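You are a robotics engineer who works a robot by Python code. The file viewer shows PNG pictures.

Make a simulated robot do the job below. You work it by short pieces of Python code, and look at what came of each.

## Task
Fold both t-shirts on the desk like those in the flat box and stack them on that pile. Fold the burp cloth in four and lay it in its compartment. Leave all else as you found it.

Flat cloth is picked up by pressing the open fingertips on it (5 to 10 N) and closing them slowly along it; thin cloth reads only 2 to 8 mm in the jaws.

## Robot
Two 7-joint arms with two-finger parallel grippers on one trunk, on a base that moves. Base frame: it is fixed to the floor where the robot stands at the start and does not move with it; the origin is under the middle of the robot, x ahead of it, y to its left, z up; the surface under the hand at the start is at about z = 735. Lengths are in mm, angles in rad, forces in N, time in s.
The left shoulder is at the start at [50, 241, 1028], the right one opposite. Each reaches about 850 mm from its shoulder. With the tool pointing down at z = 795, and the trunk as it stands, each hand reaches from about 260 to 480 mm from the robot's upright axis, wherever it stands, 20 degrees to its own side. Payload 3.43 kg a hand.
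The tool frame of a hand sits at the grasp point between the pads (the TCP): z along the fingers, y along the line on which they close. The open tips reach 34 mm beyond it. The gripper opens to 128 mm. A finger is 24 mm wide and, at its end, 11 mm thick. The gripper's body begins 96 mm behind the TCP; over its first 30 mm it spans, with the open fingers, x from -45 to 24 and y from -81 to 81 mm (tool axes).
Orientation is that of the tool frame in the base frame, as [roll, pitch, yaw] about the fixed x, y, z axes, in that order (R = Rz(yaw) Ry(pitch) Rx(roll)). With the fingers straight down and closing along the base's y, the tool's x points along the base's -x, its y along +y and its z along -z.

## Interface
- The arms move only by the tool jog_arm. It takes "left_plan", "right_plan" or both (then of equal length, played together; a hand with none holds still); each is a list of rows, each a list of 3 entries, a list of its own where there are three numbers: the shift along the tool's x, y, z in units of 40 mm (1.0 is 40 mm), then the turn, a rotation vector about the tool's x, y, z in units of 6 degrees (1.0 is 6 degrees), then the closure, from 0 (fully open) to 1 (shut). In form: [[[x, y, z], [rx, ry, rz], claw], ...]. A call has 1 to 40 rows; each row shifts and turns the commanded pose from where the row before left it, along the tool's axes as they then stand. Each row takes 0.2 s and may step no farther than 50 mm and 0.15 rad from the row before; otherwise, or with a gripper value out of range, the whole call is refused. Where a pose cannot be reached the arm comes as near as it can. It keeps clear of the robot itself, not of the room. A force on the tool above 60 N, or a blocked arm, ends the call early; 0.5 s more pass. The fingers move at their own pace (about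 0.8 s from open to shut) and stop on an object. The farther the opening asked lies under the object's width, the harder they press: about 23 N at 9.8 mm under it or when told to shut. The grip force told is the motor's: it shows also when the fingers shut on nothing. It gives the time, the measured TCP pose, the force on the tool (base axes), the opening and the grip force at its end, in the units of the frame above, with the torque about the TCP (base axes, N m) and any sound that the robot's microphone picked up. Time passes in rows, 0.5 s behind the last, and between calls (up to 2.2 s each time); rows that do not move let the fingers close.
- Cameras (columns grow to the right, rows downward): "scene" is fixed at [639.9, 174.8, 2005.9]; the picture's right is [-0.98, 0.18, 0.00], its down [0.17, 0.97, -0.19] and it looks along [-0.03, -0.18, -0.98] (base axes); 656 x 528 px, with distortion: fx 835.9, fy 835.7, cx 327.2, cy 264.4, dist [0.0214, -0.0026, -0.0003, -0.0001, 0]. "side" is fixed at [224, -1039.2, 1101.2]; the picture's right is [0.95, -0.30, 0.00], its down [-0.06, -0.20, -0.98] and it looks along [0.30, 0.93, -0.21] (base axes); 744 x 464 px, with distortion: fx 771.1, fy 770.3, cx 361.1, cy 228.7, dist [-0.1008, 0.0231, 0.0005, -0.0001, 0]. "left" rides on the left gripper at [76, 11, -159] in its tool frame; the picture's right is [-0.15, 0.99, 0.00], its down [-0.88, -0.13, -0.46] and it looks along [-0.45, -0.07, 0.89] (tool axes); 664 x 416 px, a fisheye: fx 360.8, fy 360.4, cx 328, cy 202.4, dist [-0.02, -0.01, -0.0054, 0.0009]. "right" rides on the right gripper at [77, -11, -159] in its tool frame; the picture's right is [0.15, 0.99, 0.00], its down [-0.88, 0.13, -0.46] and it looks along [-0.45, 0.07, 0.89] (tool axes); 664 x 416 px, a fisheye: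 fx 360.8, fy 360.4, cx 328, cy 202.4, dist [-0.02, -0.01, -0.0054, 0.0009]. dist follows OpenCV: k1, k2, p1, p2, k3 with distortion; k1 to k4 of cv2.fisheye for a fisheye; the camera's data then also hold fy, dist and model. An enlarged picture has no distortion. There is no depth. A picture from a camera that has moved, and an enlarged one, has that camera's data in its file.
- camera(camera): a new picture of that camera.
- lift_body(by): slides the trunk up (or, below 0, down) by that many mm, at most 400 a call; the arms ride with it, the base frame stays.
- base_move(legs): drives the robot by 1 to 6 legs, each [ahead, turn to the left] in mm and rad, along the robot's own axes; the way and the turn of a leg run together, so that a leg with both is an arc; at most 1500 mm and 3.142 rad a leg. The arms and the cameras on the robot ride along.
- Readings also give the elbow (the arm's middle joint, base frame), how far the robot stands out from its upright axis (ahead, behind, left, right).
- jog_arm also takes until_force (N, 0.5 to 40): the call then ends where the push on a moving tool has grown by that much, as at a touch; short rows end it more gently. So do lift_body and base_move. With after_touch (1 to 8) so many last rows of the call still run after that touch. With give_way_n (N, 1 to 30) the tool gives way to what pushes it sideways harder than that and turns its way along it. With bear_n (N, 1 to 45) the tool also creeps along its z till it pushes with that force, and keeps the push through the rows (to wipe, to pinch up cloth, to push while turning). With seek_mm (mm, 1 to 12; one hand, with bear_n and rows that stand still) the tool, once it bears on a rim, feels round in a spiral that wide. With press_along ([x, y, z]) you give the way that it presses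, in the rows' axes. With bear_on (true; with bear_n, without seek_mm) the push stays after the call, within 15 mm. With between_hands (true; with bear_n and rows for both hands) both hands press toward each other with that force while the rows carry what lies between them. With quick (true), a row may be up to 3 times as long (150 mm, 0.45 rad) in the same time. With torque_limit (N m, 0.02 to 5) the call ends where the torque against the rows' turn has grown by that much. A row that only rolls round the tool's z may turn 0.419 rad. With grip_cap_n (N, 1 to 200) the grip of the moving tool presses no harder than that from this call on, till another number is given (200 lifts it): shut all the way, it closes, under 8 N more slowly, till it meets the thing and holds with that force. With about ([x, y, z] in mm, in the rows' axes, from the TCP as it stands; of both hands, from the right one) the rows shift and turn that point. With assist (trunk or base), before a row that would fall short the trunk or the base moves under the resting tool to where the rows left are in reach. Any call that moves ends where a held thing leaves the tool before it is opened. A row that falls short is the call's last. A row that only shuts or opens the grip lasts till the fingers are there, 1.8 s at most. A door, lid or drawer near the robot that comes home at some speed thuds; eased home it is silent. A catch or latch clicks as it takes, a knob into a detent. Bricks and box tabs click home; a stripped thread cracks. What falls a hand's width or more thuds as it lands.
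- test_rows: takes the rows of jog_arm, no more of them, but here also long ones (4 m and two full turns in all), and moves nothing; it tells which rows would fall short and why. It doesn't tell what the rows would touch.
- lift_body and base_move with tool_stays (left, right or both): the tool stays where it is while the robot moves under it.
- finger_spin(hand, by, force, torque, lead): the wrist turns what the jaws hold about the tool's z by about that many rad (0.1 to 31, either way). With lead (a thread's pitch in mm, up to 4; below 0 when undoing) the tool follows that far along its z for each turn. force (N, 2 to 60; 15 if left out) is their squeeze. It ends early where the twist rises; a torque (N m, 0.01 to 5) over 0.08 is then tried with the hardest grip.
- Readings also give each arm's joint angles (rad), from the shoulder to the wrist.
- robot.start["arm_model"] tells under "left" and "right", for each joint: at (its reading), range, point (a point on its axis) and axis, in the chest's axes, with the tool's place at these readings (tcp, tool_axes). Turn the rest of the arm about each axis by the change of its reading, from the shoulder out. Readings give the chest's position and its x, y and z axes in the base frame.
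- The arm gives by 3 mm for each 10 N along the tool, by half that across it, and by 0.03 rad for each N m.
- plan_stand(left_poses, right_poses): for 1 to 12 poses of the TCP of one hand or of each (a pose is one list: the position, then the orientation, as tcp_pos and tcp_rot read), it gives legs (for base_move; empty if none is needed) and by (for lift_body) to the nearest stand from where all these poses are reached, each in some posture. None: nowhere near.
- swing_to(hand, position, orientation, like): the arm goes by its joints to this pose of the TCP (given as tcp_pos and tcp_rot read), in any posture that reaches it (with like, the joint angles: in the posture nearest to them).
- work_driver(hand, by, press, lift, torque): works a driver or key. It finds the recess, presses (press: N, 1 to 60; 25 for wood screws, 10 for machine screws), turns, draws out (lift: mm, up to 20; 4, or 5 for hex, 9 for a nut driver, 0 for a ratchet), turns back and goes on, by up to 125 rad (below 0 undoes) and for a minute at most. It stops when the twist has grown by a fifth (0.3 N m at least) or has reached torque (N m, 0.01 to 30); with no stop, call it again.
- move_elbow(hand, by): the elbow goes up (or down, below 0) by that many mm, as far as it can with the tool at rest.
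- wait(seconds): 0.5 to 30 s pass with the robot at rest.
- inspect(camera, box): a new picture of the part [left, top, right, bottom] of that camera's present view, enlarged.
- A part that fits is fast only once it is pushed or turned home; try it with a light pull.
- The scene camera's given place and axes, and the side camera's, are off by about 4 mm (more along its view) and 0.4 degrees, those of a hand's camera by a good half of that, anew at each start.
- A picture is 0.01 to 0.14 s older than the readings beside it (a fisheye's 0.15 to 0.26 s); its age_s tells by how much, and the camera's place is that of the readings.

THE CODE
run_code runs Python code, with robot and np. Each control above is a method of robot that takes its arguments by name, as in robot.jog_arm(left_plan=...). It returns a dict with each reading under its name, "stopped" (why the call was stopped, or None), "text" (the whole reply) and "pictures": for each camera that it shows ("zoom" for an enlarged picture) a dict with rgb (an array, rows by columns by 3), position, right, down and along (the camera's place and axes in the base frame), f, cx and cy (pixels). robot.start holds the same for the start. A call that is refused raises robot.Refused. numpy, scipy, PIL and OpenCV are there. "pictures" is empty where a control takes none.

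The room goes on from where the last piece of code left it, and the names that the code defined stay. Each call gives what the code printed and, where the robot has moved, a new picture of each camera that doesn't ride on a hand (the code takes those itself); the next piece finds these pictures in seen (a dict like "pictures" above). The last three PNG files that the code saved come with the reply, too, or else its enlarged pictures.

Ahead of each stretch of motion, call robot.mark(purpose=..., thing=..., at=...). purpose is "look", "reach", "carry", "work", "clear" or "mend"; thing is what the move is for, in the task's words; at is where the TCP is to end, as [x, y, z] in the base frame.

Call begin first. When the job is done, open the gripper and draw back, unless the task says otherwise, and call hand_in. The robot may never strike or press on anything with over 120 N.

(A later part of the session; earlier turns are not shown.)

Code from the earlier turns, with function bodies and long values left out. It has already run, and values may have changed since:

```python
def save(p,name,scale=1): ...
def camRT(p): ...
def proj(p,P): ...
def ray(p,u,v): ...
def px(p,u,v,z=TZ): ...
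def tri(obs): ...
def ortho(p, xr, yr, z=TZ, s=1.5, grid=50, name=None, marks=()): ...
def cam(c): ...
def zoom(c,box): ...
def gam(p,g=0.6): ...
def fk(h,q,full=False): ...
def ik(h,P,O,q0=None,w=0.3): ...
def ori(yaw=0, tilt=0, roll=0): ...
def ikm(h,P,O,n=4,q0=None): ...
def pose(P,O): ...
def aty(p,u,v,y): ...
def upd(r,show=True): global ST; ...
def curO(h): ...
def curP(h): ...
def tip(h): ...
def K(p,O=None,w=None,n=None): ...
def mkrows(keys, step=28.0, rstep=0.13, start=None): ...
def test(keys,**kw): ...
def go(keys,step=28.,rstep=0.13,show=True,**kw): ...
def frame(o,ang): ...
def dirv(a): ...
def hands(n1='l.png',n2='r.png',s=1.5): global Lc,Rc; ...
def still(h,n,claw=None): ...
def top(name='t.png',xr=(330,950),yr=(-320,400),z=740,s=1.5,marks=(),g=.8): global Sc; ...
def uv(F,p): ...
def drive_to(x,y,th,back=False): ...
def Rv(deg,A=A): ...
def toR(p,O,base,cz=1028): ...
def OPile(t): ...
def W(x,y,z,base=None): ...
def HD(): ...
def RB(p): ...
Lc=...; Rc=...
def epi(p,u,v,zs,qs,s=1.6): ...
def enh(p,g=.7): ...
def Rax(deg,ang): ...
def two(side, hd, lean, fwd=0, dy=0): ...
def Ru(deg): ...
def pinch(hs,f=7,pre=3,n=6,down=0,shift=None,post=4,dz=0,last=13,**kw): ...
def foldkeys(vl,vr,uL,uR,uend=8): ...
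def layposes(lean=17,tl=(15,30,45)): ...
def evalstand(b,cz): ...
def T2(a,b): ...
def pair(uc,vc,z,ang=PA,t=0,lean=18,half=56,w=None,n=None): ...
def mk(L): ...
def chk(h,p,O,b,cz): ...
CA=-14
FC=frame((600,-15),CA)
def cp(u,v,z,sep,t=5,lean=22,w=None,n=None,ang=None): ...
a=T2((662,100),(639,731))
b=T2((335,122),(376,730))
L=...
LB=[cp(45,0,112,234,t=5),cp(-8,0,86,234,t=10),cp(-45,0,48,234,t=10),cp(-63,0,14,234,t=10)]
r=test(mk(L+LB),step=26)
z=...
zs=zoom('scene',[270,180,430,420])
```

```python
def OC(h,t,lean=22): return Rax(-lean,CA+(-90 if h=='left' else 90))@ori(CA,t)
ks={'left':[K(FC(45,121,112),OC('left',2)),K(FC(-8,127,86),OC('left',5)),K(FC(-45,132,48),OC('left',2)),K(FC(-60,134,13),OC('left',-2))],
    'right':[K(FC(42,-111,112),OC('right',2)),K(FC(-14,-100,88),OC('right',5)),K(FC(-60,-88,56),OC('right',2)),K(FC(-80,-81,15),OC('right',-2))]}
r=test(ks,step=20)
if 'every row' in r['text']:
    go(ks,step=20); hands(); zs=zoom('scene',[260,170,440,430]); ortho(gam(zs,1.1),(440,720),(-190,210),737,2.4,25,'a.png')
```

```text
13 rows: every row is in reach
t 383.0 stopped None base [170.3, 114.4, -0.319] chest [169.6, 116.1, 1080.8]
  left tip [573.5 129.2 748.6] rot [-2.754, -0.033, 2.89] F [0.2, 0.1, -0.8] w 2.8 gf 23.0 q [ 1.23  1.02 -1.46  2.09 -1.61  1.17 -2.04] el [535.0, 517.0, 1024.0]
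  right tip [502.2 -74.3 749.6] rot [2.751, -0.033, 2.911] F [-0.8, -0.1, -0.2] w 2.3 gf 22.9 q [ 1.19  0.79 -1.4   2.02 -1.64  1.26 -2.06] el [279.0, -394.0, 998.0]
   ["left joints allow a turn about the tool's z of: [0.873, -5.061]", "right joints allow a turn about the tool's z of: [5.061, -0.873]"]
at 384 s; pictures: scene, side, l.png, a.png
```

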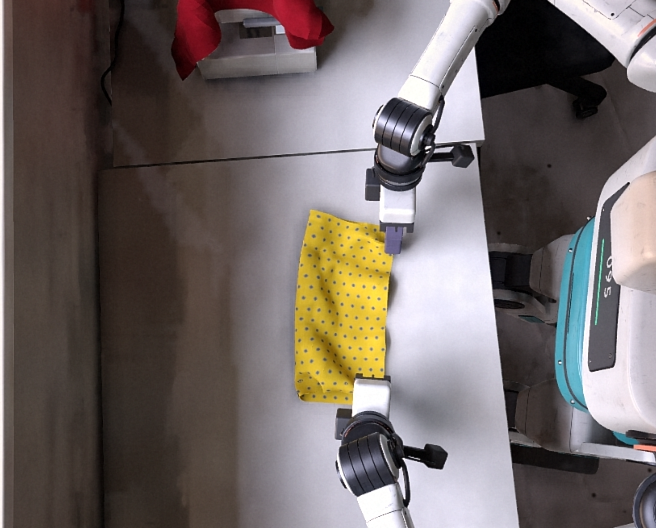

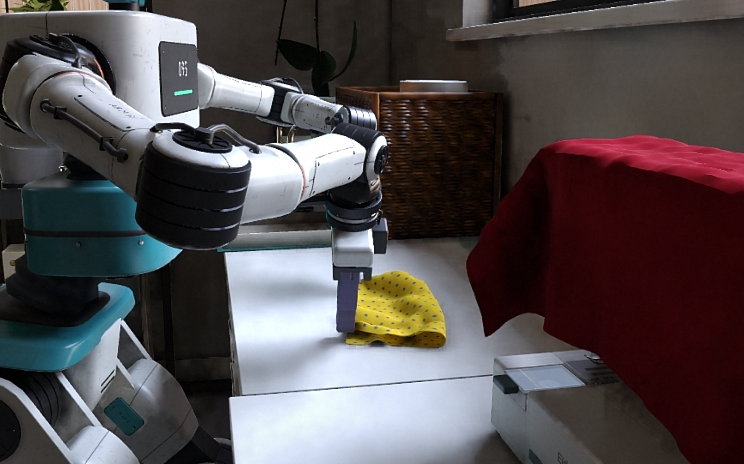

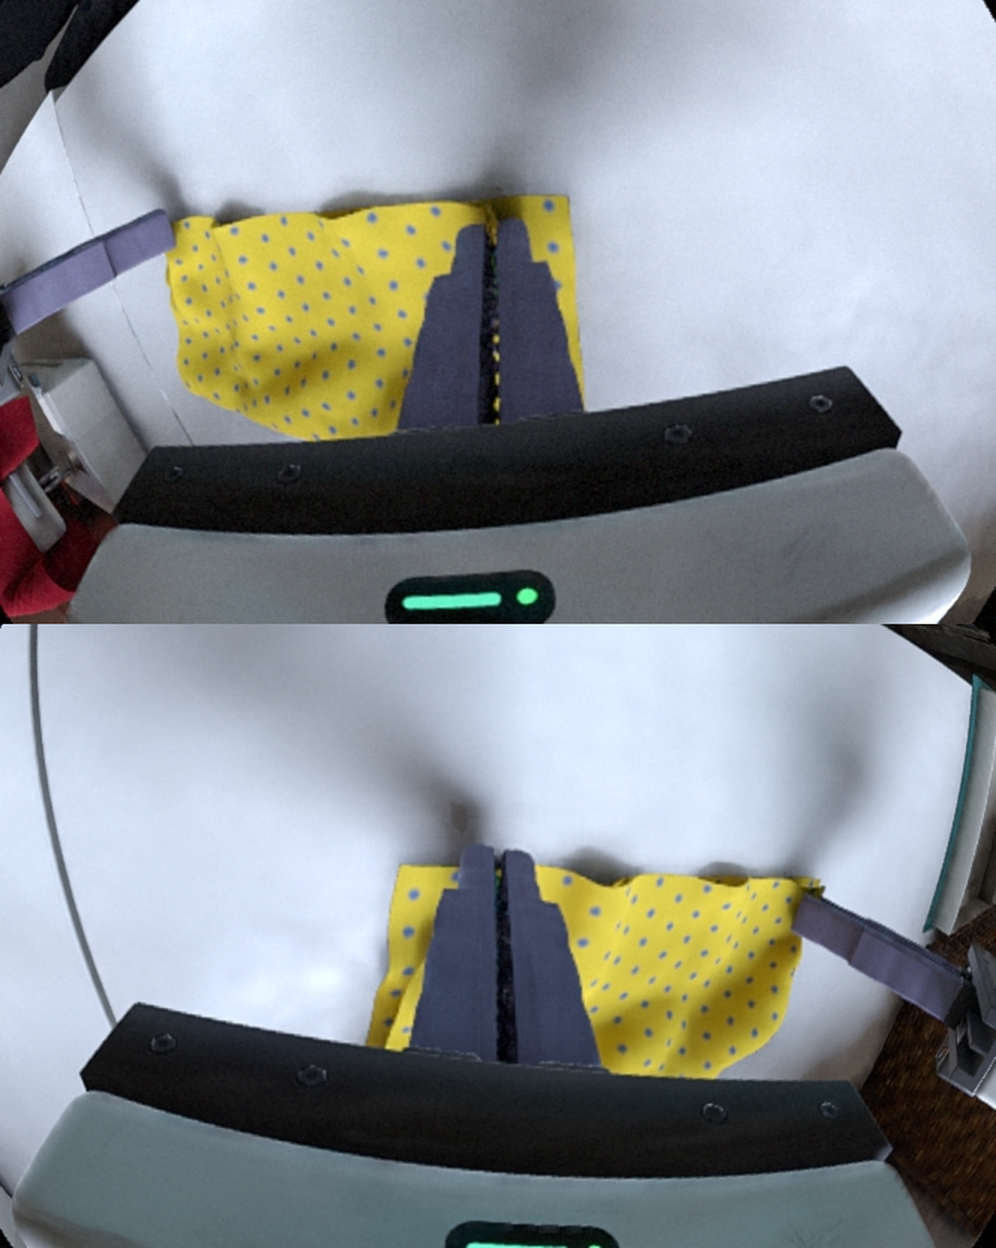

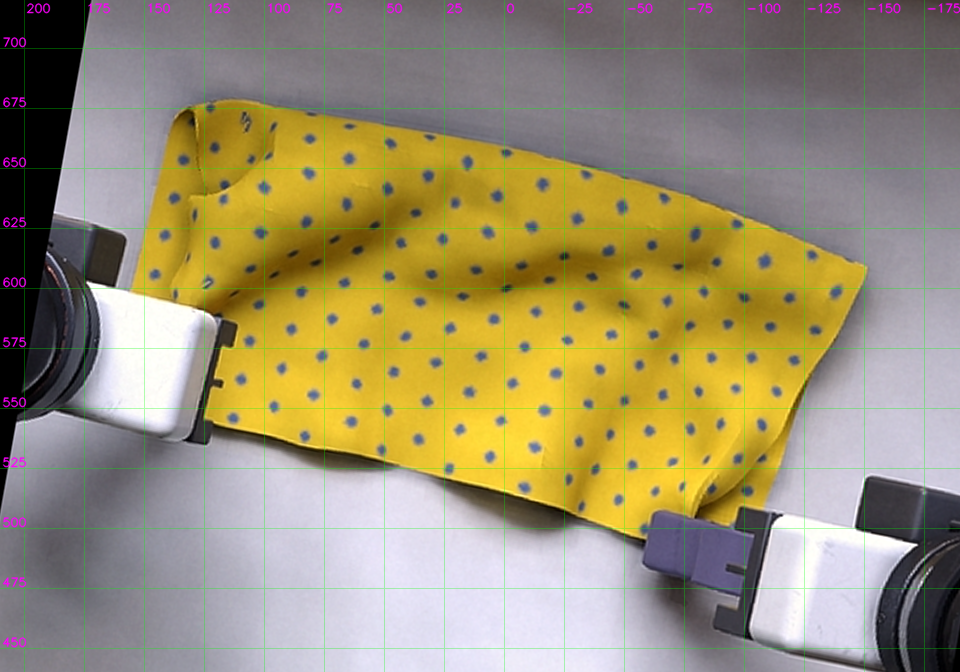

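```python
go({'left':[K(FC(-60,134,7))],'right':[K(FC(-73,-82,7))]},show=False)
tl,tr=tip('left'),tip('right'); dR=FC(9,-23,0)-FC(0,0,0)
ks={'left':[K(tl,n=4),K(tl,n=5),K(tl,n=2)],'right':[K(tr,n=4),K(tr+dR,n=5),K(tr+dR,n=2)]}
go(ks,bear_n=5)
print(uv(FC,tip('left')),uv(FC,tip('right')))
hands(); zs=zoom('scene',[260,170,440,430]); ortho(gam(zs,1.1),(440,720),(-190,210),737,2.4,25,'a.png')
```

```text
t 386.8 stopped None base [170.3, 114.4, -0.319] chest [168.9, 116.5, 1080.7]
  left tip [574.9 128.7 741.5] rot [-2.756, -0.026, 2.894] F [2.1, 2.0, 6.4] w 2.8 gf 22.6 q [ 1.22  1.02 -1.47  2.09 -1.63  1.15 -2.04] el [535.0, 516.0, 1021.0]
  right tip [514.2 -97.9 741.6] rot [2.745, -0.026, 2.913] F [-0.5, 2.6, 7.3] w 2.3 gf 23.0 q [ 1.18  0.83 -1.39  1.95 -1.61  1.25 -2.17] el [270.0, -398.0, 998.0]
   ["left joints allow a turn about the tool's z of: [0.873, -5.061]", "right joints allow a turn about the tool's z of: [5.061, -0.698]"]
  !! right off by [ 1.4  3.7 -0.9]
[-59.1 133.4] [ -63.2 -101.2]
at 387 s; pictures: scene, side, l.png, a.png
```

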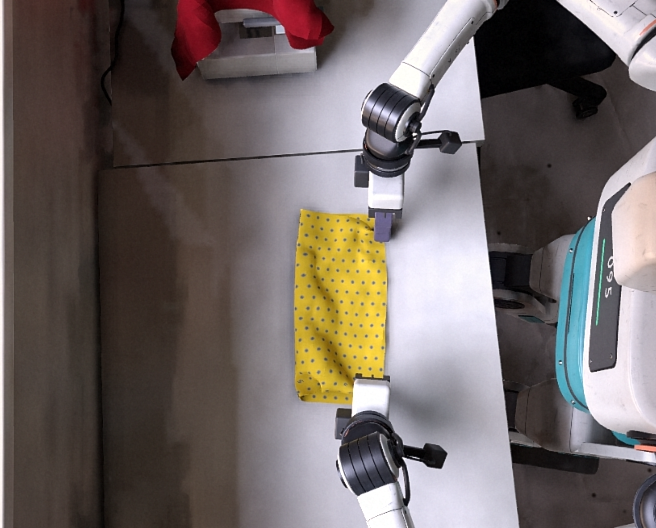

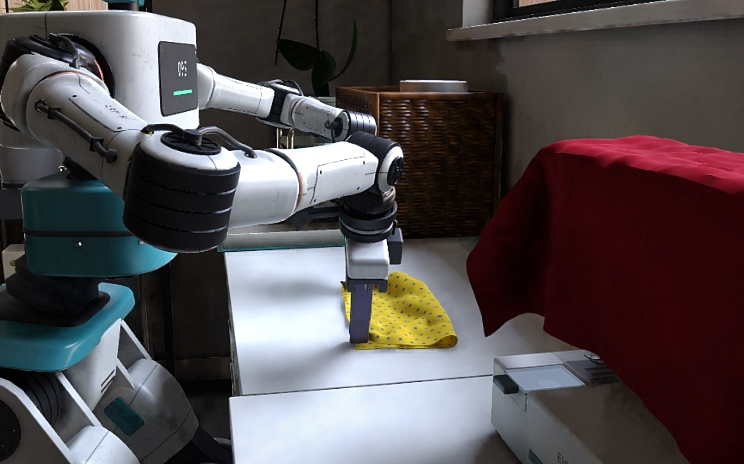

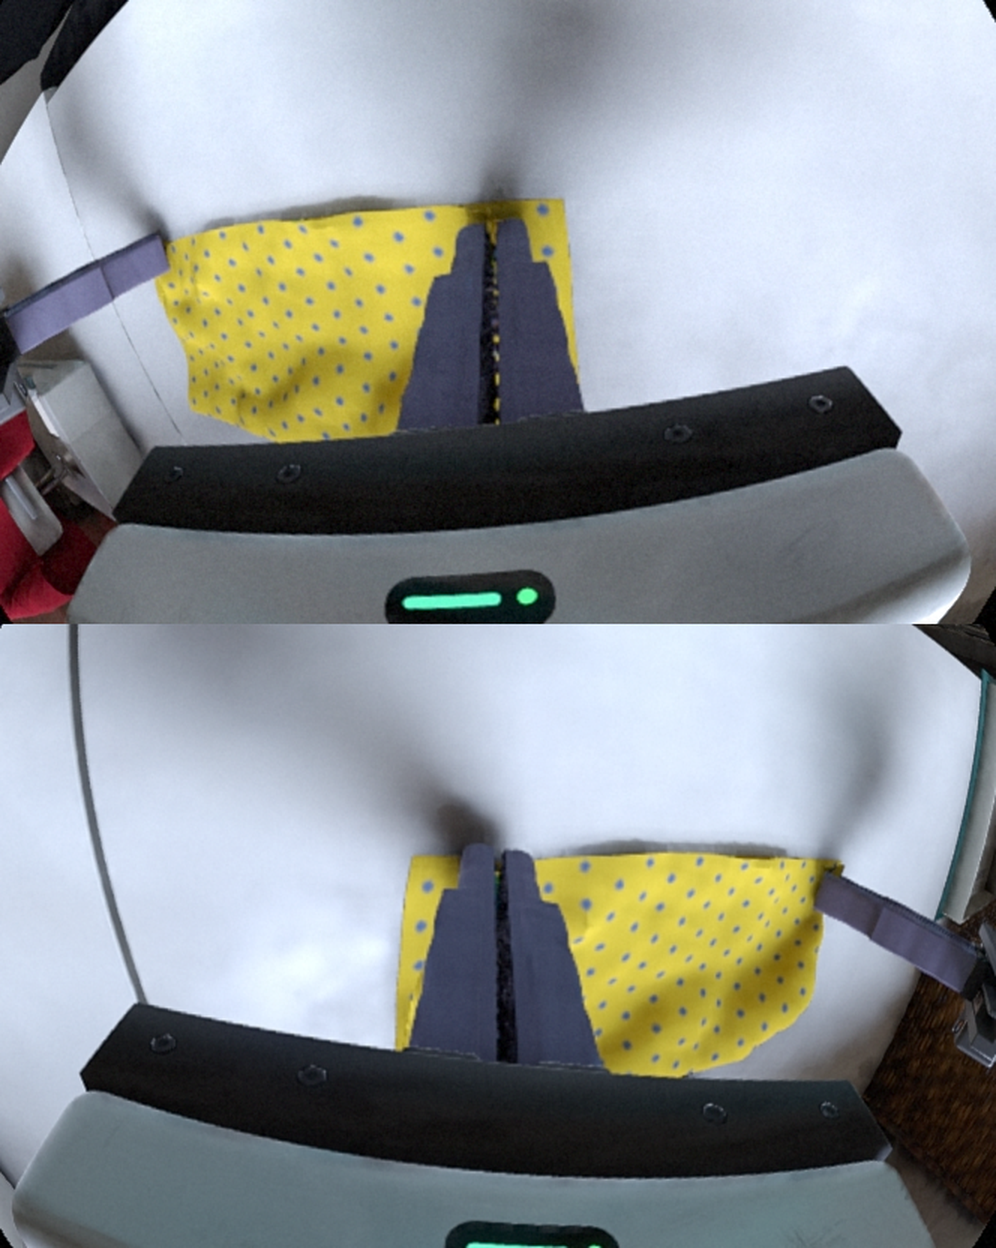

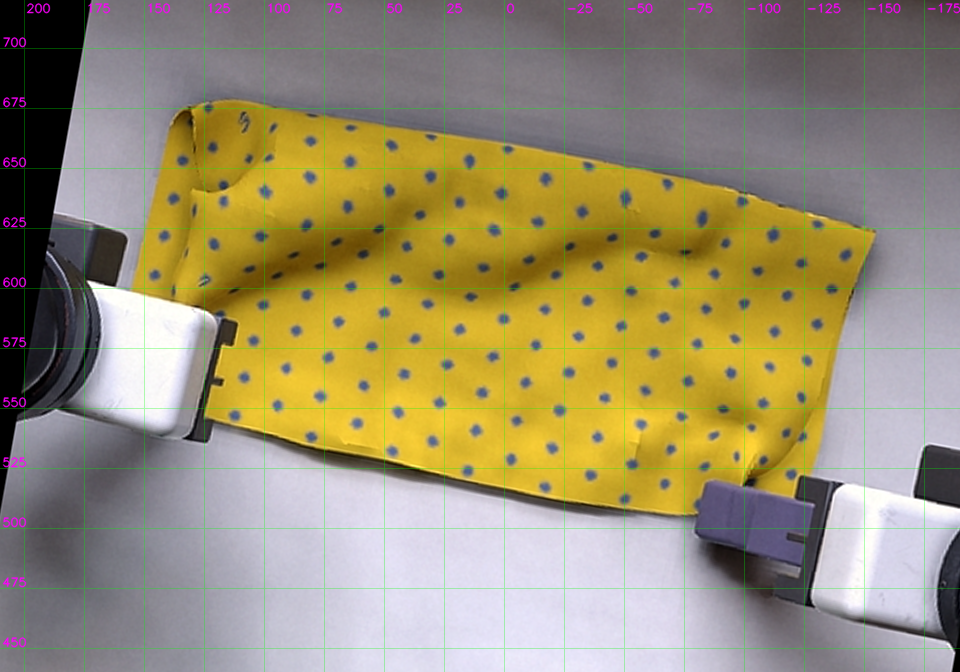

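```python
ks={'left':[K(FC(-59,134,11),OC('left',0,12)),K(FC(-59,141,10),OC('left',0,2),18,3),K(FC(-59,160,9),OC('left',0,0)),K(FC(-59,182,9),None),K(FC(-50,200,70),OC('left',5,10),36)],
    'right':[K(FC(-63,-102,11),OC('right',0,12)),K(FC(-63,-109,10),OC('right',0,2),18,3),K(FC(-63,-128,9),OC('right',0,0)),K(FC(-63,-150,9),None),K(FC(-60,-170,70),OC('right',5,10),36)]}
r=test(ks,step=14)
if 'every row' in r['text']:
    robot.mark(purpose='clear',thing='burp cloth corners',at=list(map(float,FC(-52,206,104))))
    go(ks,step=14); hands(); zs=zoom('scene',[260,170,440,430]); ortho(gam(zs,1.1),(440,720),(-190,210),737,2.4,25,'a.png')
    z=zoom('side',[300,220,500,380]); save(gam(z,.8),'z.png',1.2)
```

```text
14 rows: every row is in reach
t 390.1 stopped None base [170.3, 114.4, -0.319] chest [170.0, 116.1, 1080.7]
  left tip [600.  190.4 801.1] rot [-2.969, 0.079, 2.902] F [0.7, -1.1, -2.0] w 35.6 gf 0.1 q [ 1.4   1.1  -1.42  2.21 -1.65  1.42 -1.97] el [526.0, 534.0, 1056.0]
  right tip [ 500.4 -166.4  801.9] rot [2.974, 0.084, 2.883] F [-1.7, -0.7, -0.7] w 35.6 gf 0.0 q [ 1.36  0.92 -1.38  2.11 -1.66  1.47 -2.04] el [254.0, -415.0, 1043.0]
   ["left joints allow a turn about the tool's z of: [1.047, -4.887]", "right joints allow a turn about the tool's z of: [5.061, -0.873]"]
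at 390 s; pictures: scene, side, l.png, a.png, z.png
```

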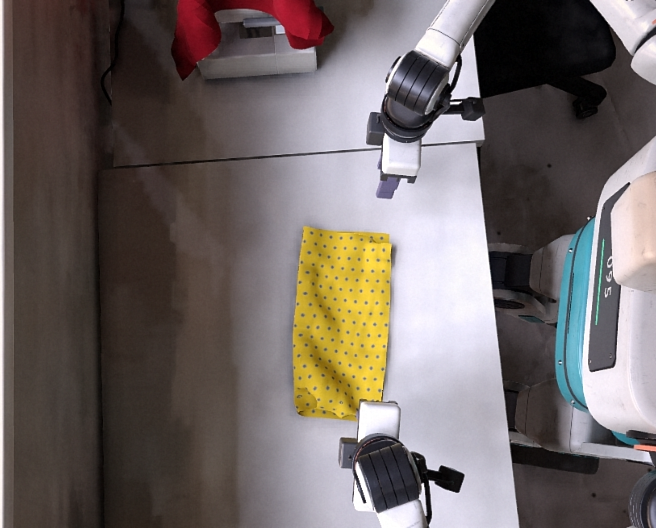

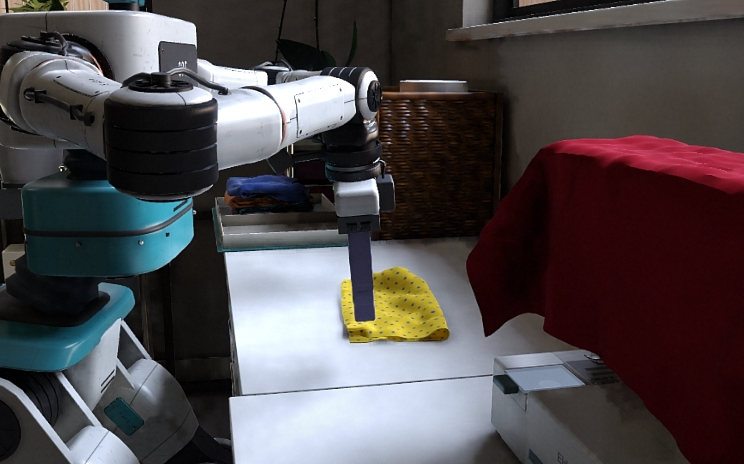

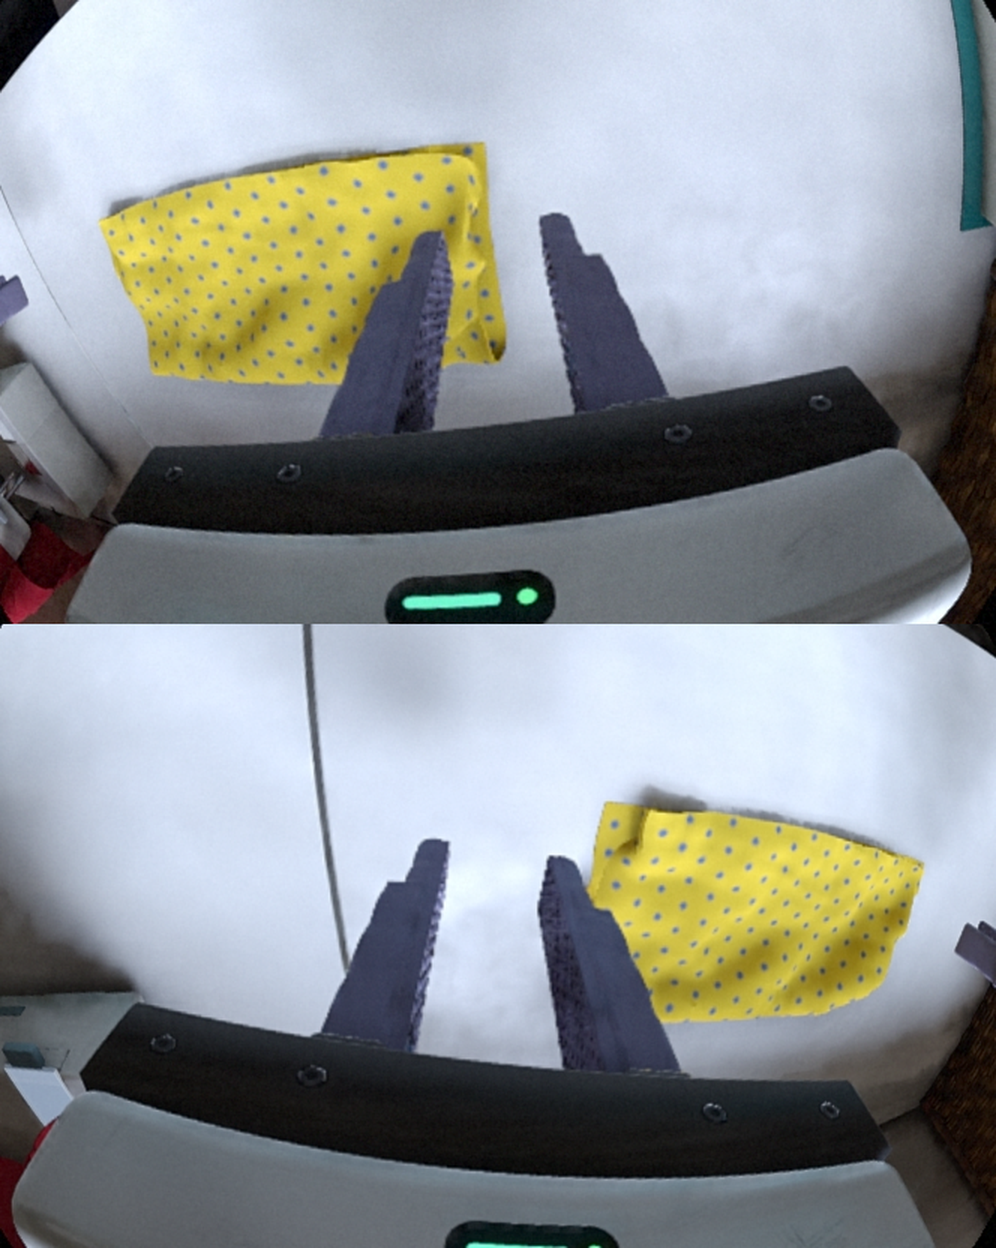

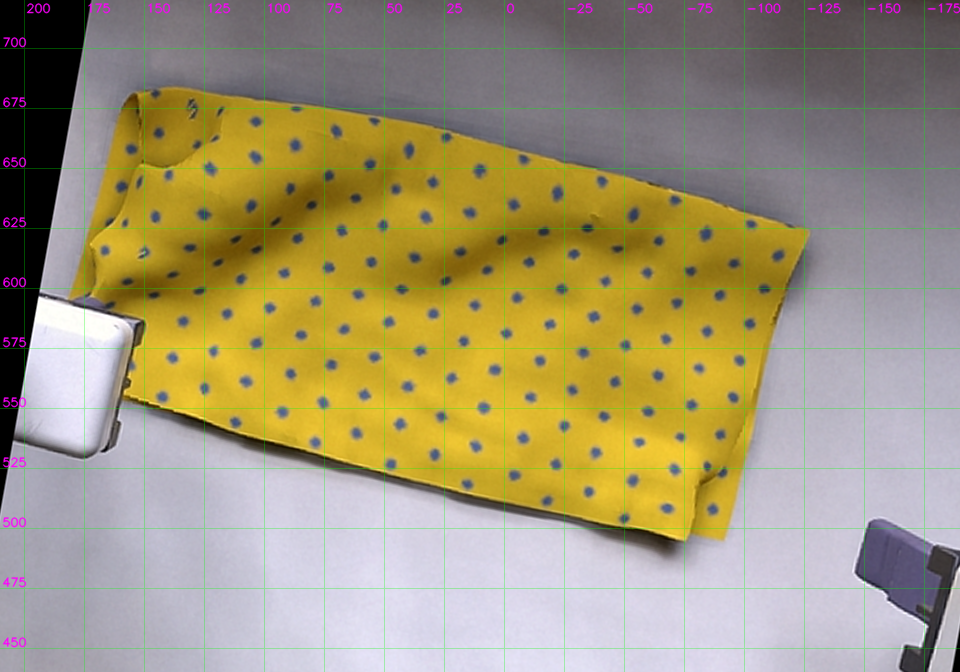

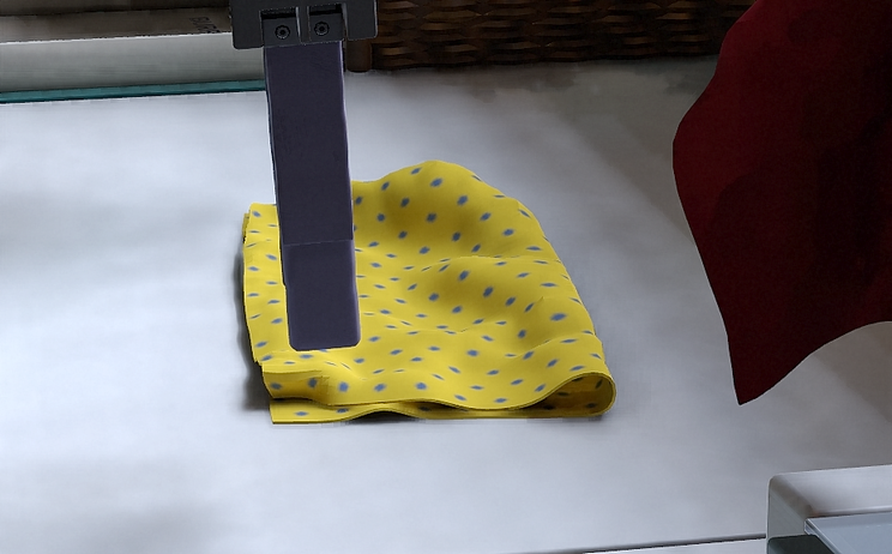

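```python
CA=-12; FD=frame((596,26),CA)
O0=ori(CA,3)
ks={'left':[K(FD(30,104,58),O0,70),K(FD(36,98,5),n=4),K(FD(36,98,5),n=1),K(FD(30,90,55)),K(FD(5,-60,70),ori(CA,0),40),K(FD(0,-128,42),None,38),K(FD(0,-134,13))],
    'right':[K(FD(36,-95,58),O0,70),K(FD(46,-84,5),n=4),K(FD(46,-84,5),n=1),K(FD(36,-100,55)),K(FD(-70,-300,120),ori(CA-30,5),40),K(FD(-110,-345,130),ori(CA-40,5)),K(FD(-115,-350,130))]}
r=test(ks,step=28)
print(FD(-115,-350,130))
```

```text
27 rows: every row is in reach
[ 410.74393413 -292.44181581  865.        ]
at 390 s; pictures: scene, side
```

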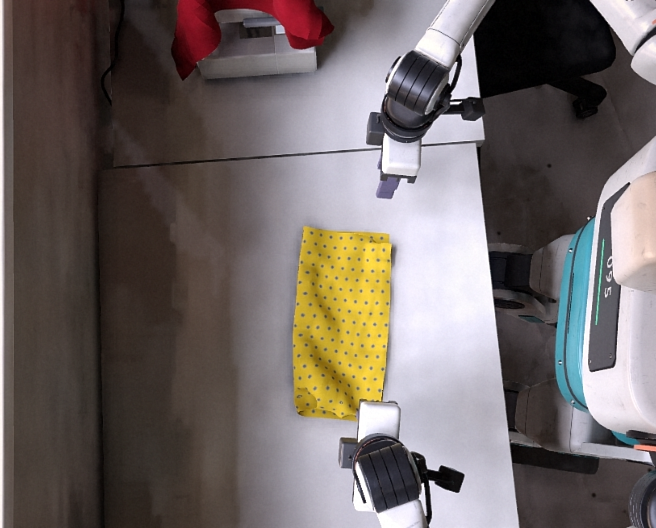

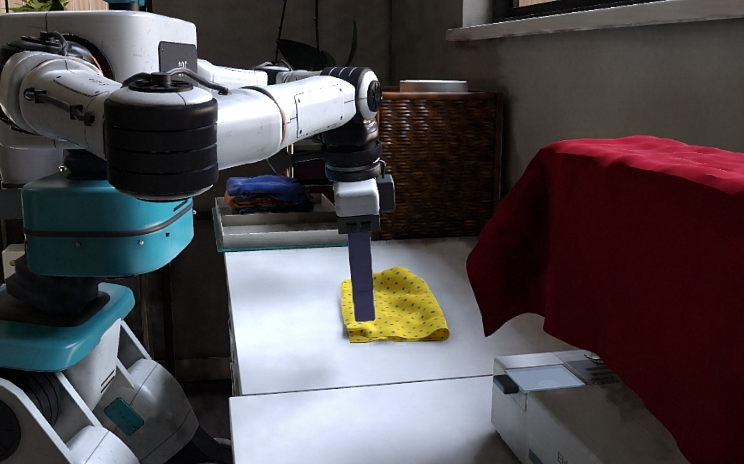

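```python
ks['right'][4:]=[K(FD(-25,-285,140),ori(CA-10,5),40),K(FD(-38,-315,185),ori(CA-15,5)),K(FD(-40,-318,190))]
r=test(ks,step=28)
if 'every row' in r['text']:
    robot.mark(purpose='work',thing='burp cloth, press the fold flat',at=list(map(float,FD(36,98,39))))
    go({h:v[:4] for h,v in ks.items()},step=28,show=False)
    robot.mark(purpose='reach',thing='right end of the burp cloth',at=list(map(float,FD(0,-134,47))))
    go({h:v[4:] for h,v in ks.items()},step=28)
    hands()
```

```text
26 rows: every row is in reach
t 396.1 stopped None base [170.3, 114.4, -0.319] chest [169.7, 116.0, 1080.8]
  left tip [ 568.1 -105.9  748.4] rot [3.14, -0.002, 2.93] F [2.0, 0.5, -0.3] w 39.6 gf 0.0 q [ 1.42 -0.07 -1.57  1.25 -1.72  1.54 -1.71] el [569.0, 194.0, 1033.0]
  right tip [ 491.5 -277.   926.2] rot [-3.142, 0.089, 2.674] F [-0.5, 0.3, -0.2] w 40.0 gf 0.1 q [ 1.64  1.   -1.27  1.95 -1.48  1.85 -2.04] el [233.0, -424.0, 1099.0]
   ["left joints allow a turn about the tool's z of: [1.222, -4.887]", "right joints allow a turn about the tool's z of: [5.061, -0.873]"]
at 396 s; pictures: scene, side, l.png
```

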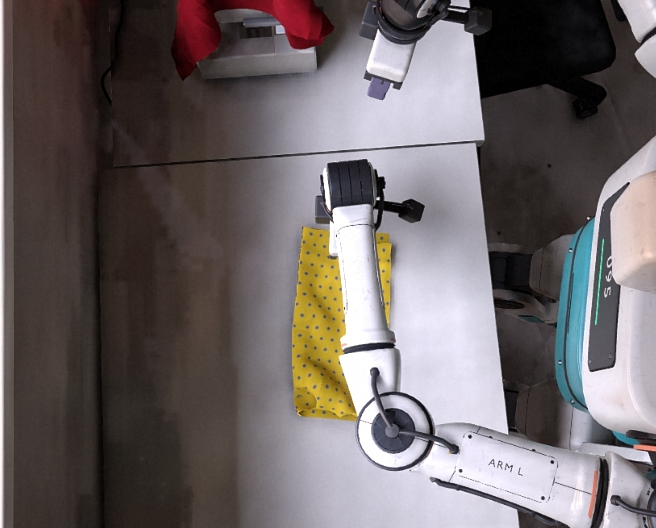

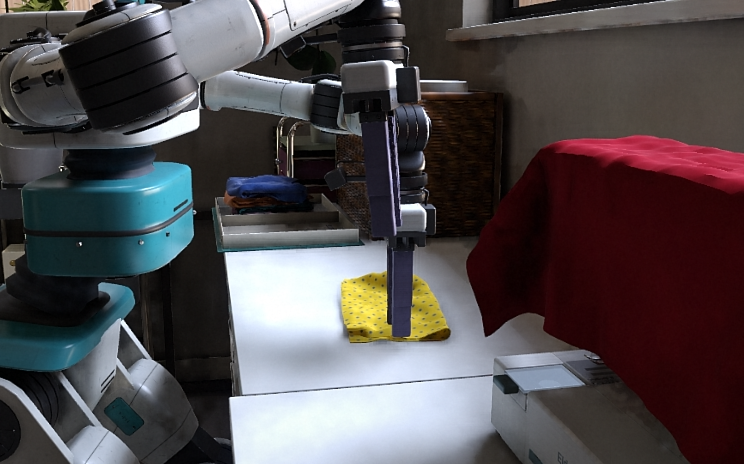

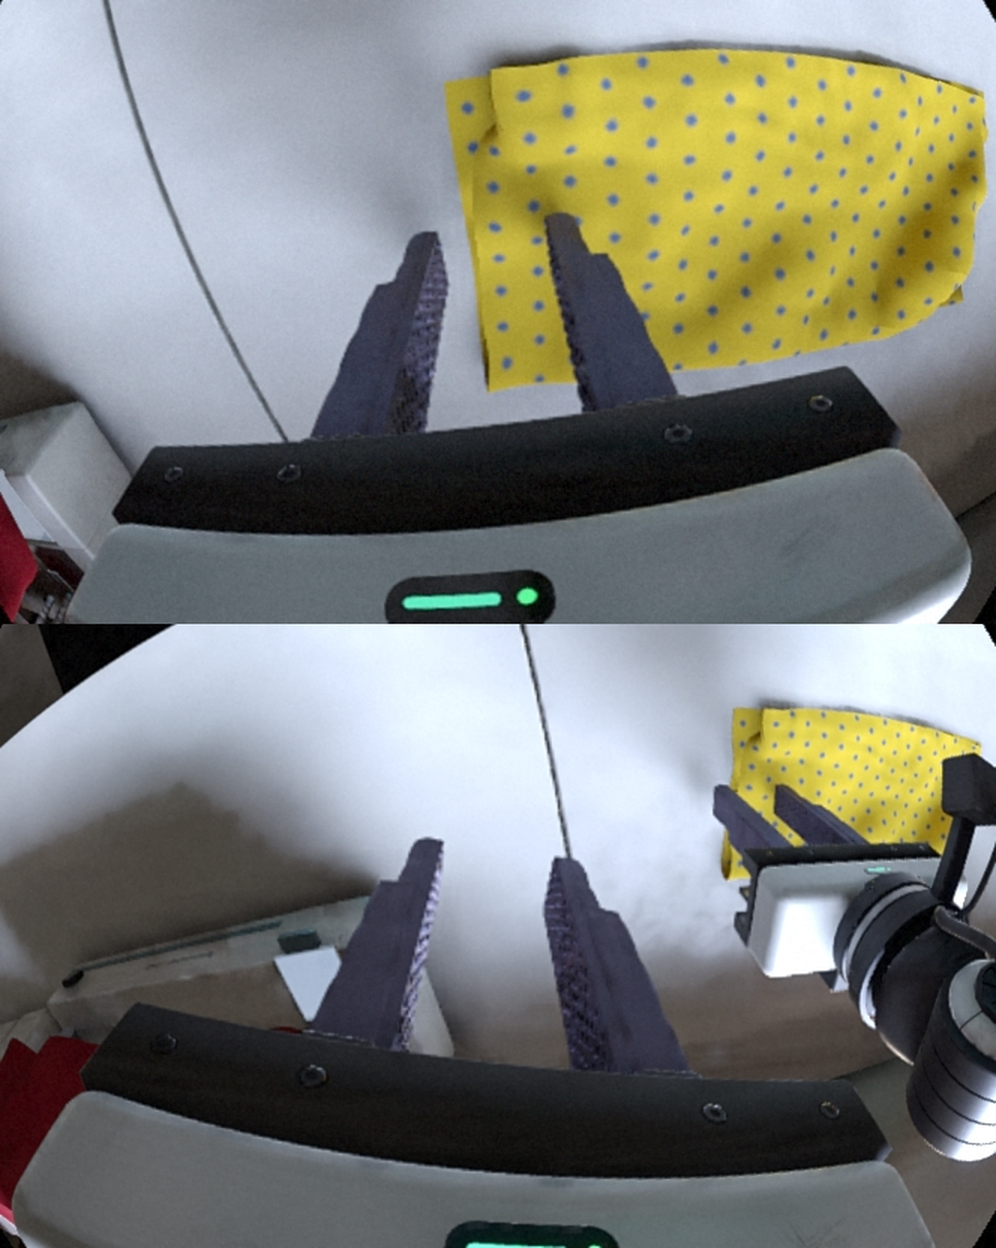

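```python
for nm,(u,v) in dict(NR=(446,82),FRr=(489,391),NL=(985,93),FLl=(962,299)).items(): print(nm,uv(FD,px(Lc,u/1.5,v/1.5,738)))
pinch(['left'],f=7,down=8,shift={'left':13})
t0=uv(FD,tip('left')); print(t0)
def OF(r): return Rax(-r,CA-90)@ori(CA,0)
robot.mark(purpose='work',thing='burp cloth, second fold',at=list(map(float,FD(0,140,45))))
go({'left':[K(FD(t0[0],-116,32),OF(2)),K(FD(t0[0],-98,68),OF(6))]},step=18)
hands(); z=zoom('side',[300,200,500,380]); save(gam(z,.8),'z.png',1.2)
```

```text
NR [ -68.4 -142.3]
FRr [  69.8 -147.2]
NL [-61.  138.6]
FLl [ 63.2 138.9]
t 399.2 stopped None base [170.3, 114.4, -0.319] chest [169.3, 116.2, 1080.8]
  left tip [570.5 -95.1 737.4] rot [-3.131, 0.002, 2.93] F [1.8, -3.9, 7.3] w 6.4 gf 3.1 q [ 1.4  -0.02 -1.58  1.3  -1.74  1.5  -1.7 ] el [575.0, 208.0, 1027.0]
  right tip [ 491.1 -276.8  926.1] rot [-3.14, 0.089, 2.674] F [-0.9, 0.0, -0.9] w 40.0 gf 0.0 q [ 1.64  1.   -1.27  1.95 -1.48  1.85 -2.04] el [233.0, -424.0, 1099.0]
   ["left joints allow a turn about the tool's z of: [1.222, -5.061]"]
[   0.2 -123.7]
t 400.7 stopped None base [170.3, 114.4, -0.319] chest [169.7, 116.1, 1080.8]
  left tip [576.7 -67.7 799.8] rot [-3.053, -0.007, 2.93] F [-0.2, -0.4, -1.5] w 2.1 gf 22.8 q [ 1.47  0.15 -1.48  1.5  -1.66  1.55 -1.68] el [594.1, 255.1, 1051.0]
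  right tip [ 491.5 -276.9  925.9] rot [-3.14, 0.089, 2.674] F [-1.8, -0.1, -0.7] w 40.0 gf 0.0 q [ 1.64  1.   -1.27  1.95 -1.48  1.85 -2.04] el [233.0, -424.0, 1099.0]
   ["left joints allow a turn about the tool's z of: [1.222, -4.712]"]
at 401 s; pictures: scene, side, l.png, z.png
```

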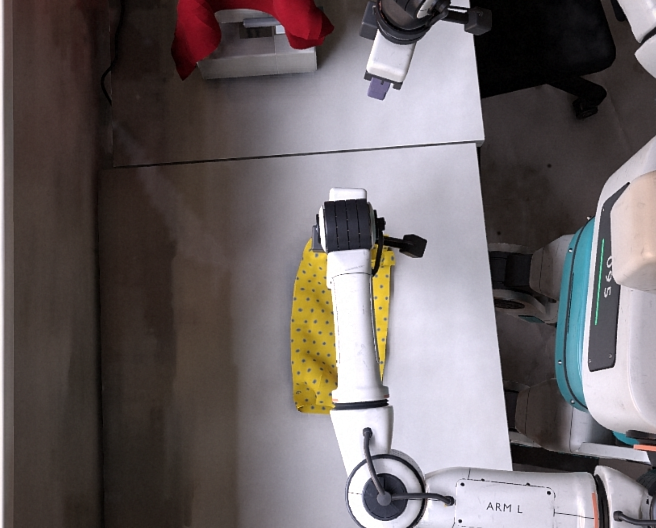

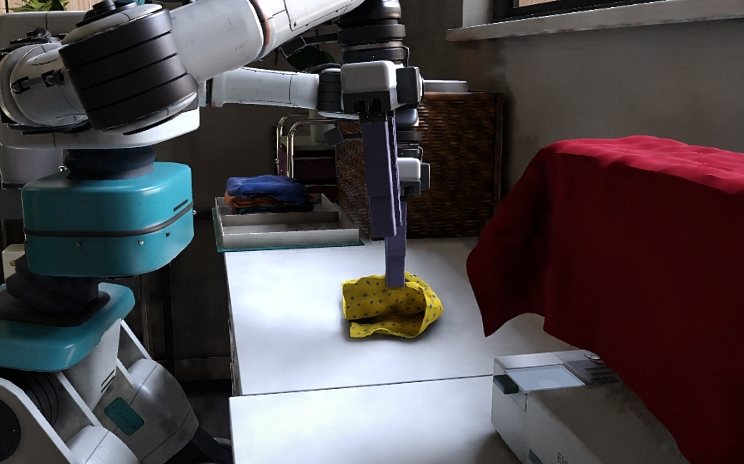

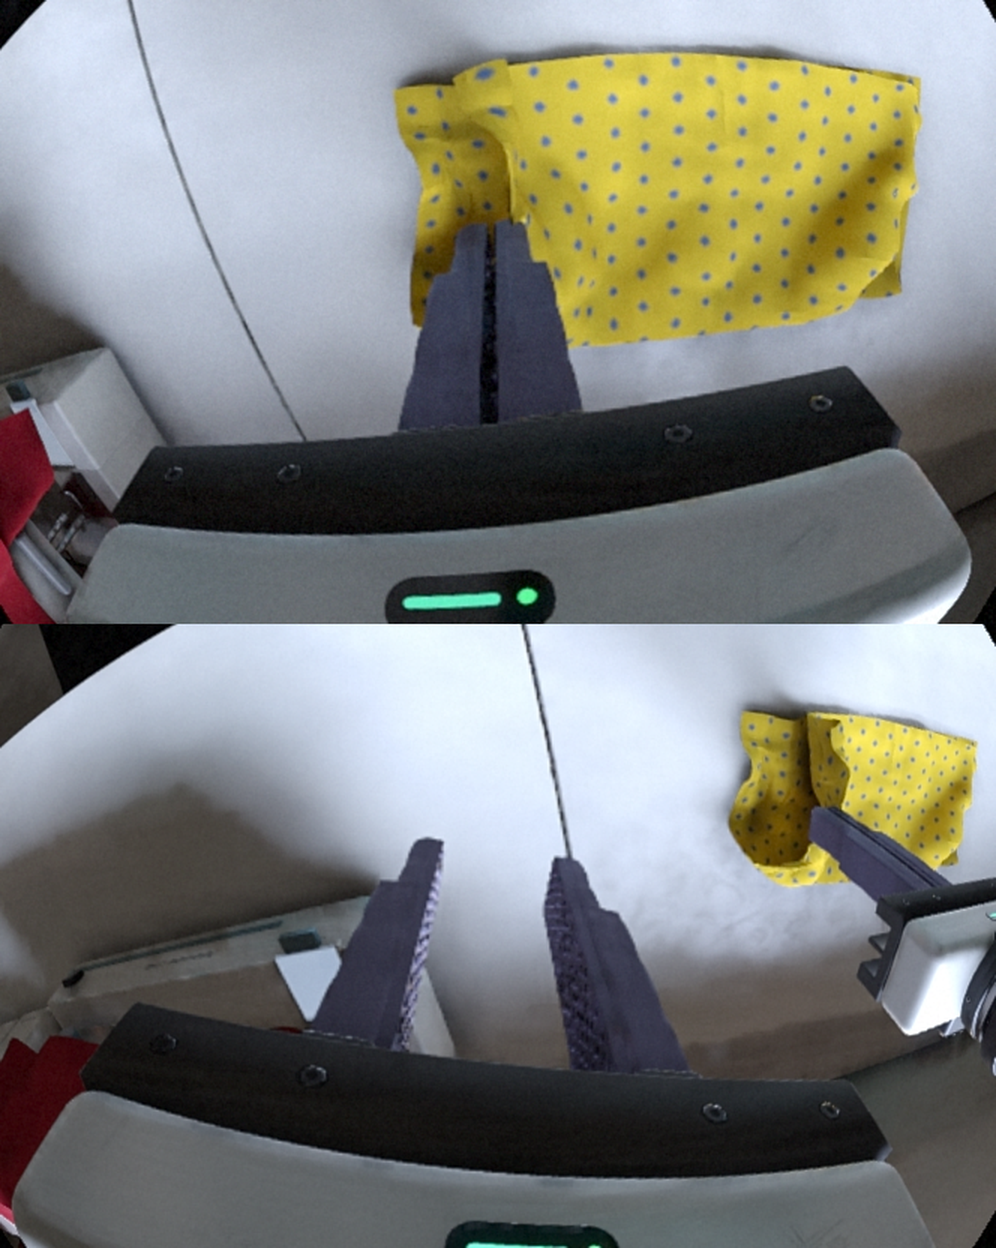

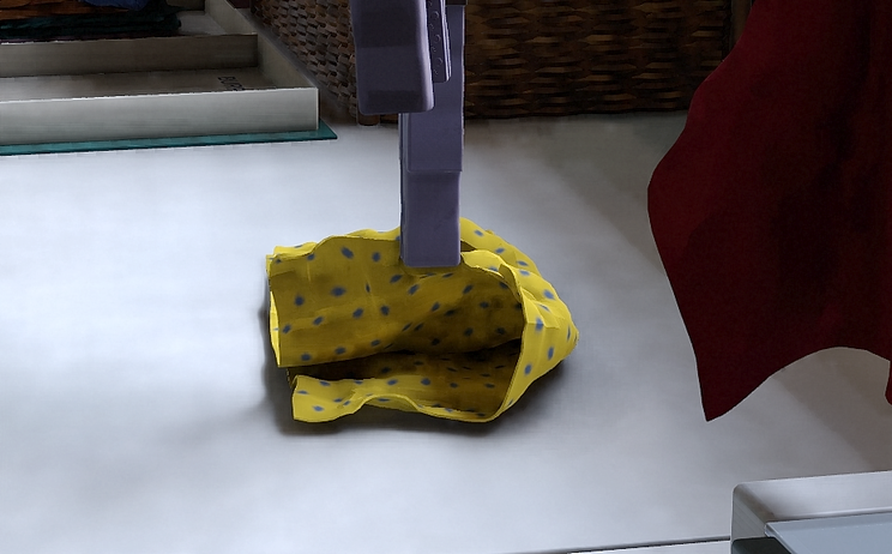

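```python
robot.mark(purpose='mend',thing='burp cloth, take both layers of the right end',at=list(map(float,FD(0,-132,48))))
go({'left':[K(FD(0,-120,34),OF(2)),K(FD(0,-129,15),OF(0)),K(FD(0,-134,16),None,60,4)]},step=18)
hands(); z=zoom('side',[320,250,480,370]); save(gam(z,.8),'z.png',1.2)
```

```text
t 402.7 stopped None base [170.3, 114.4, -0.319] chest [169.7, 116.0, 1080.8]
  left tip [ 568.2 -106.1  750.5] rot [-3.142, 0.003, 2.937] F [1.8, 0.6, -1.9] w 60.0 gf 0.0 q [ 1.42 -0.06 -1.57  1.26 -1.72  1.53 -1.7 ] el [570.0, 195.0, 1035.0]
  right tip [ 491.5 -276.9  925.9] rot [-3.14, 0.089, 2.674] F [-1.6, -0.1, -1.2] w 40.0 gf 0.1 q [ 1.64  1.   -1.27  1.95 -1.48  1.85 -2.04] el [234.0, -424.0, 1099.0]
   ["left joints allow a turn about the tool's z of: [1.222, -4.887]"]
at 403 s; pictures: scene, side, l.png, z.png
```

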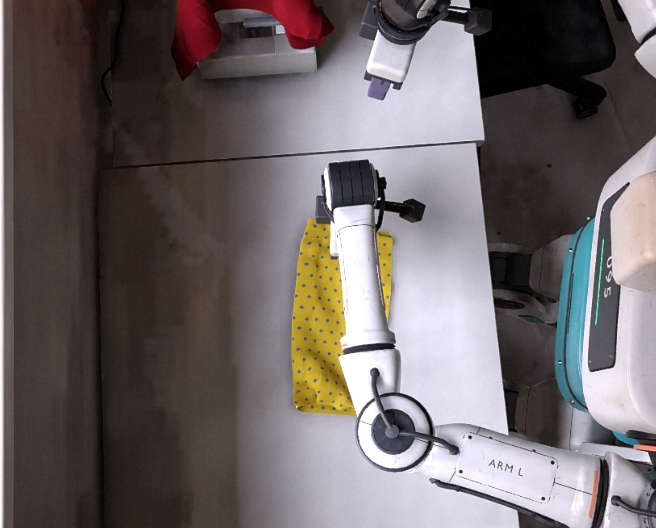

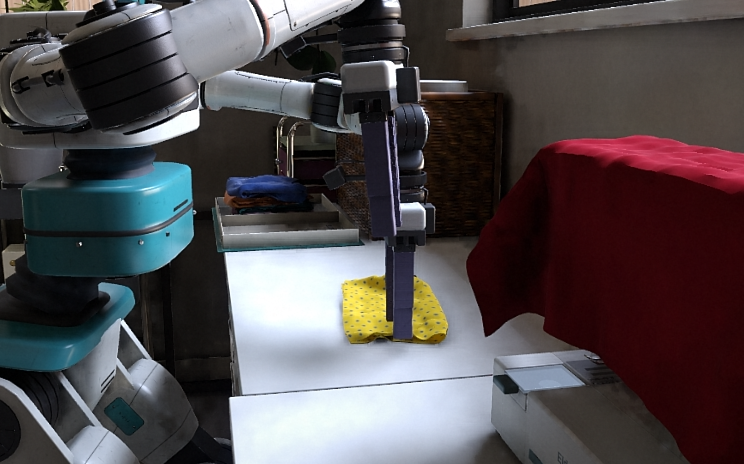

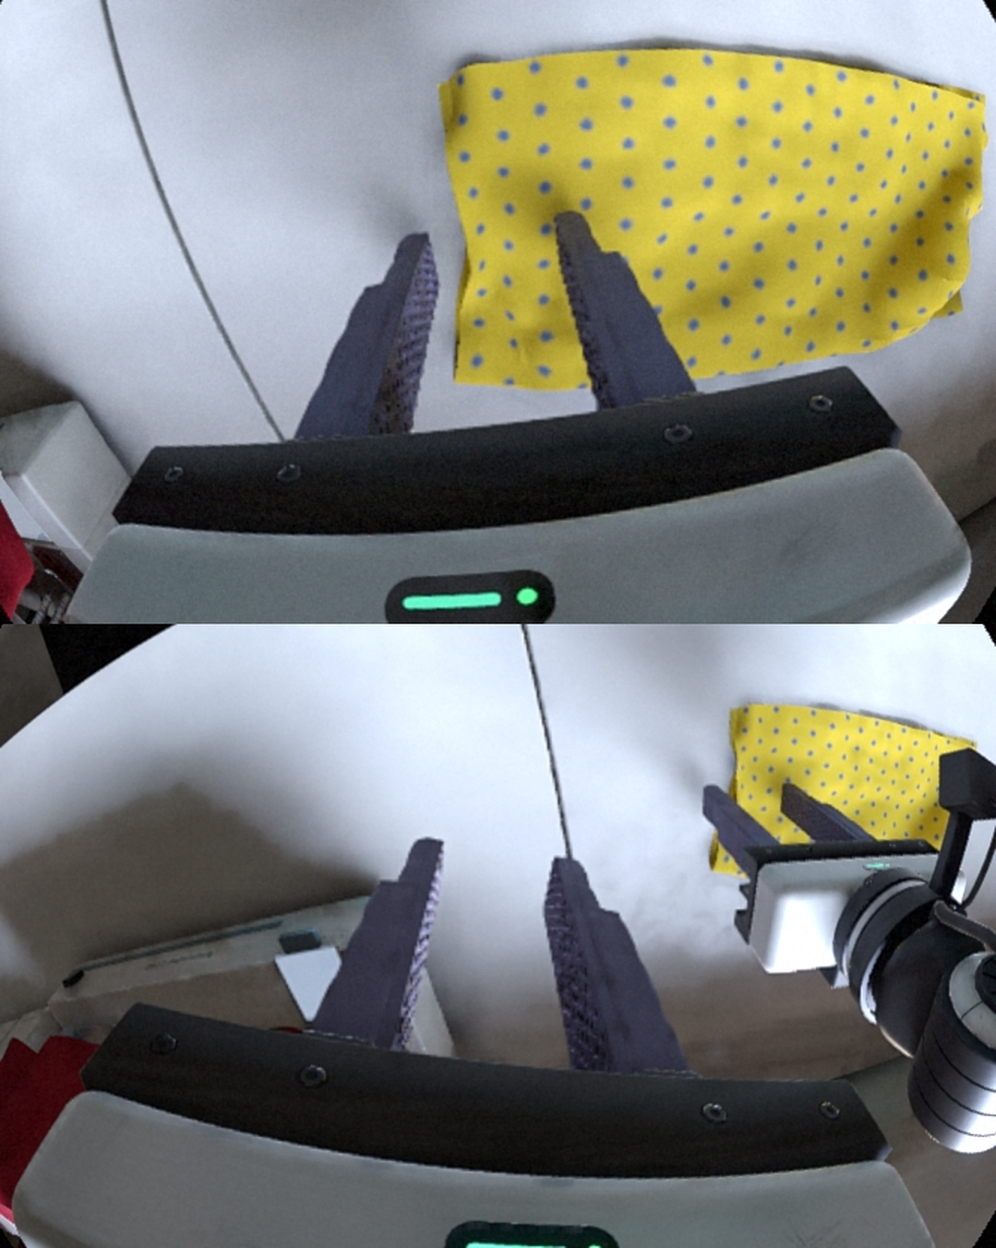

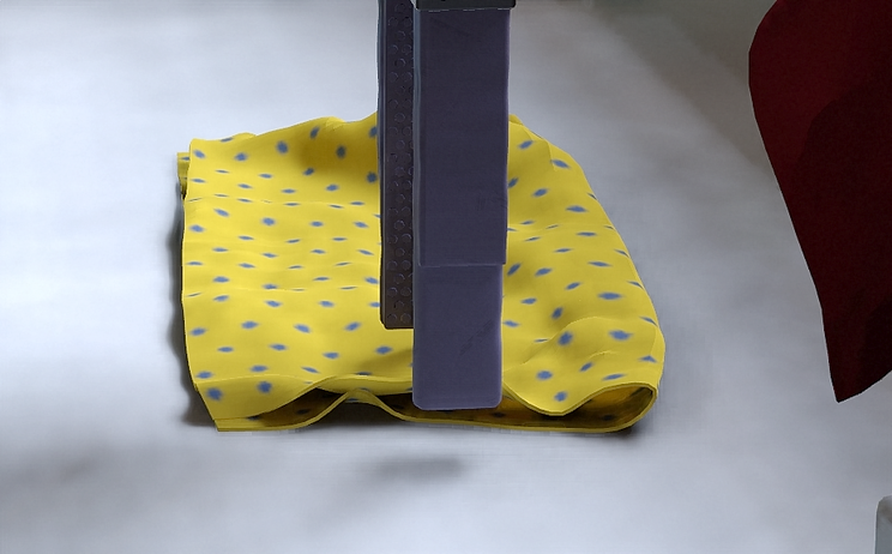

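```python
go({'left':[K(FD(-13,-134,10),OF(-4))]},show=False)
pinch(['left'],f=8,down=5,shift={'left':22},n=8,last=20,post=5)
t0=uv(FD,tip('left')); print(t0)
hands(); z=zoom('side',[320,250,480,370]); save(gam(z,.8),'z.png',1.2)
```

```text
t 407.3 stopped None base [170.3, 114.4, -0.319] chest [169.2, 116.3, 1080.9]
  left tip [559.5 -81.2 736.8] rot [3.075, 0.005, 2.93] F [1.5, -2.4, 8.2] w 3.2 gf 22.9 q [ 1.41 -0.04 -1.62  1.32 -1.72  1.56 -1.66] el [572.0, 201.0, 1032.0]
  right tip [ 491.1 -276.8  926.2] rot [-3.14, 0.089, 2.674] F [-0.3, -0.5, -1.7] w 40.0 gf 0.1 q [ 1.64  1.   -1.27  1.95 -1.48  1.85 -2.04] el [233.0, -424.1, 1099.0]
   ["left joints allow a turn about the tool's z of: [1.222, -4.887]"]
[ -13.4 -112.5]
at 407 s; pictures: scene, side, l.png, z.png
```

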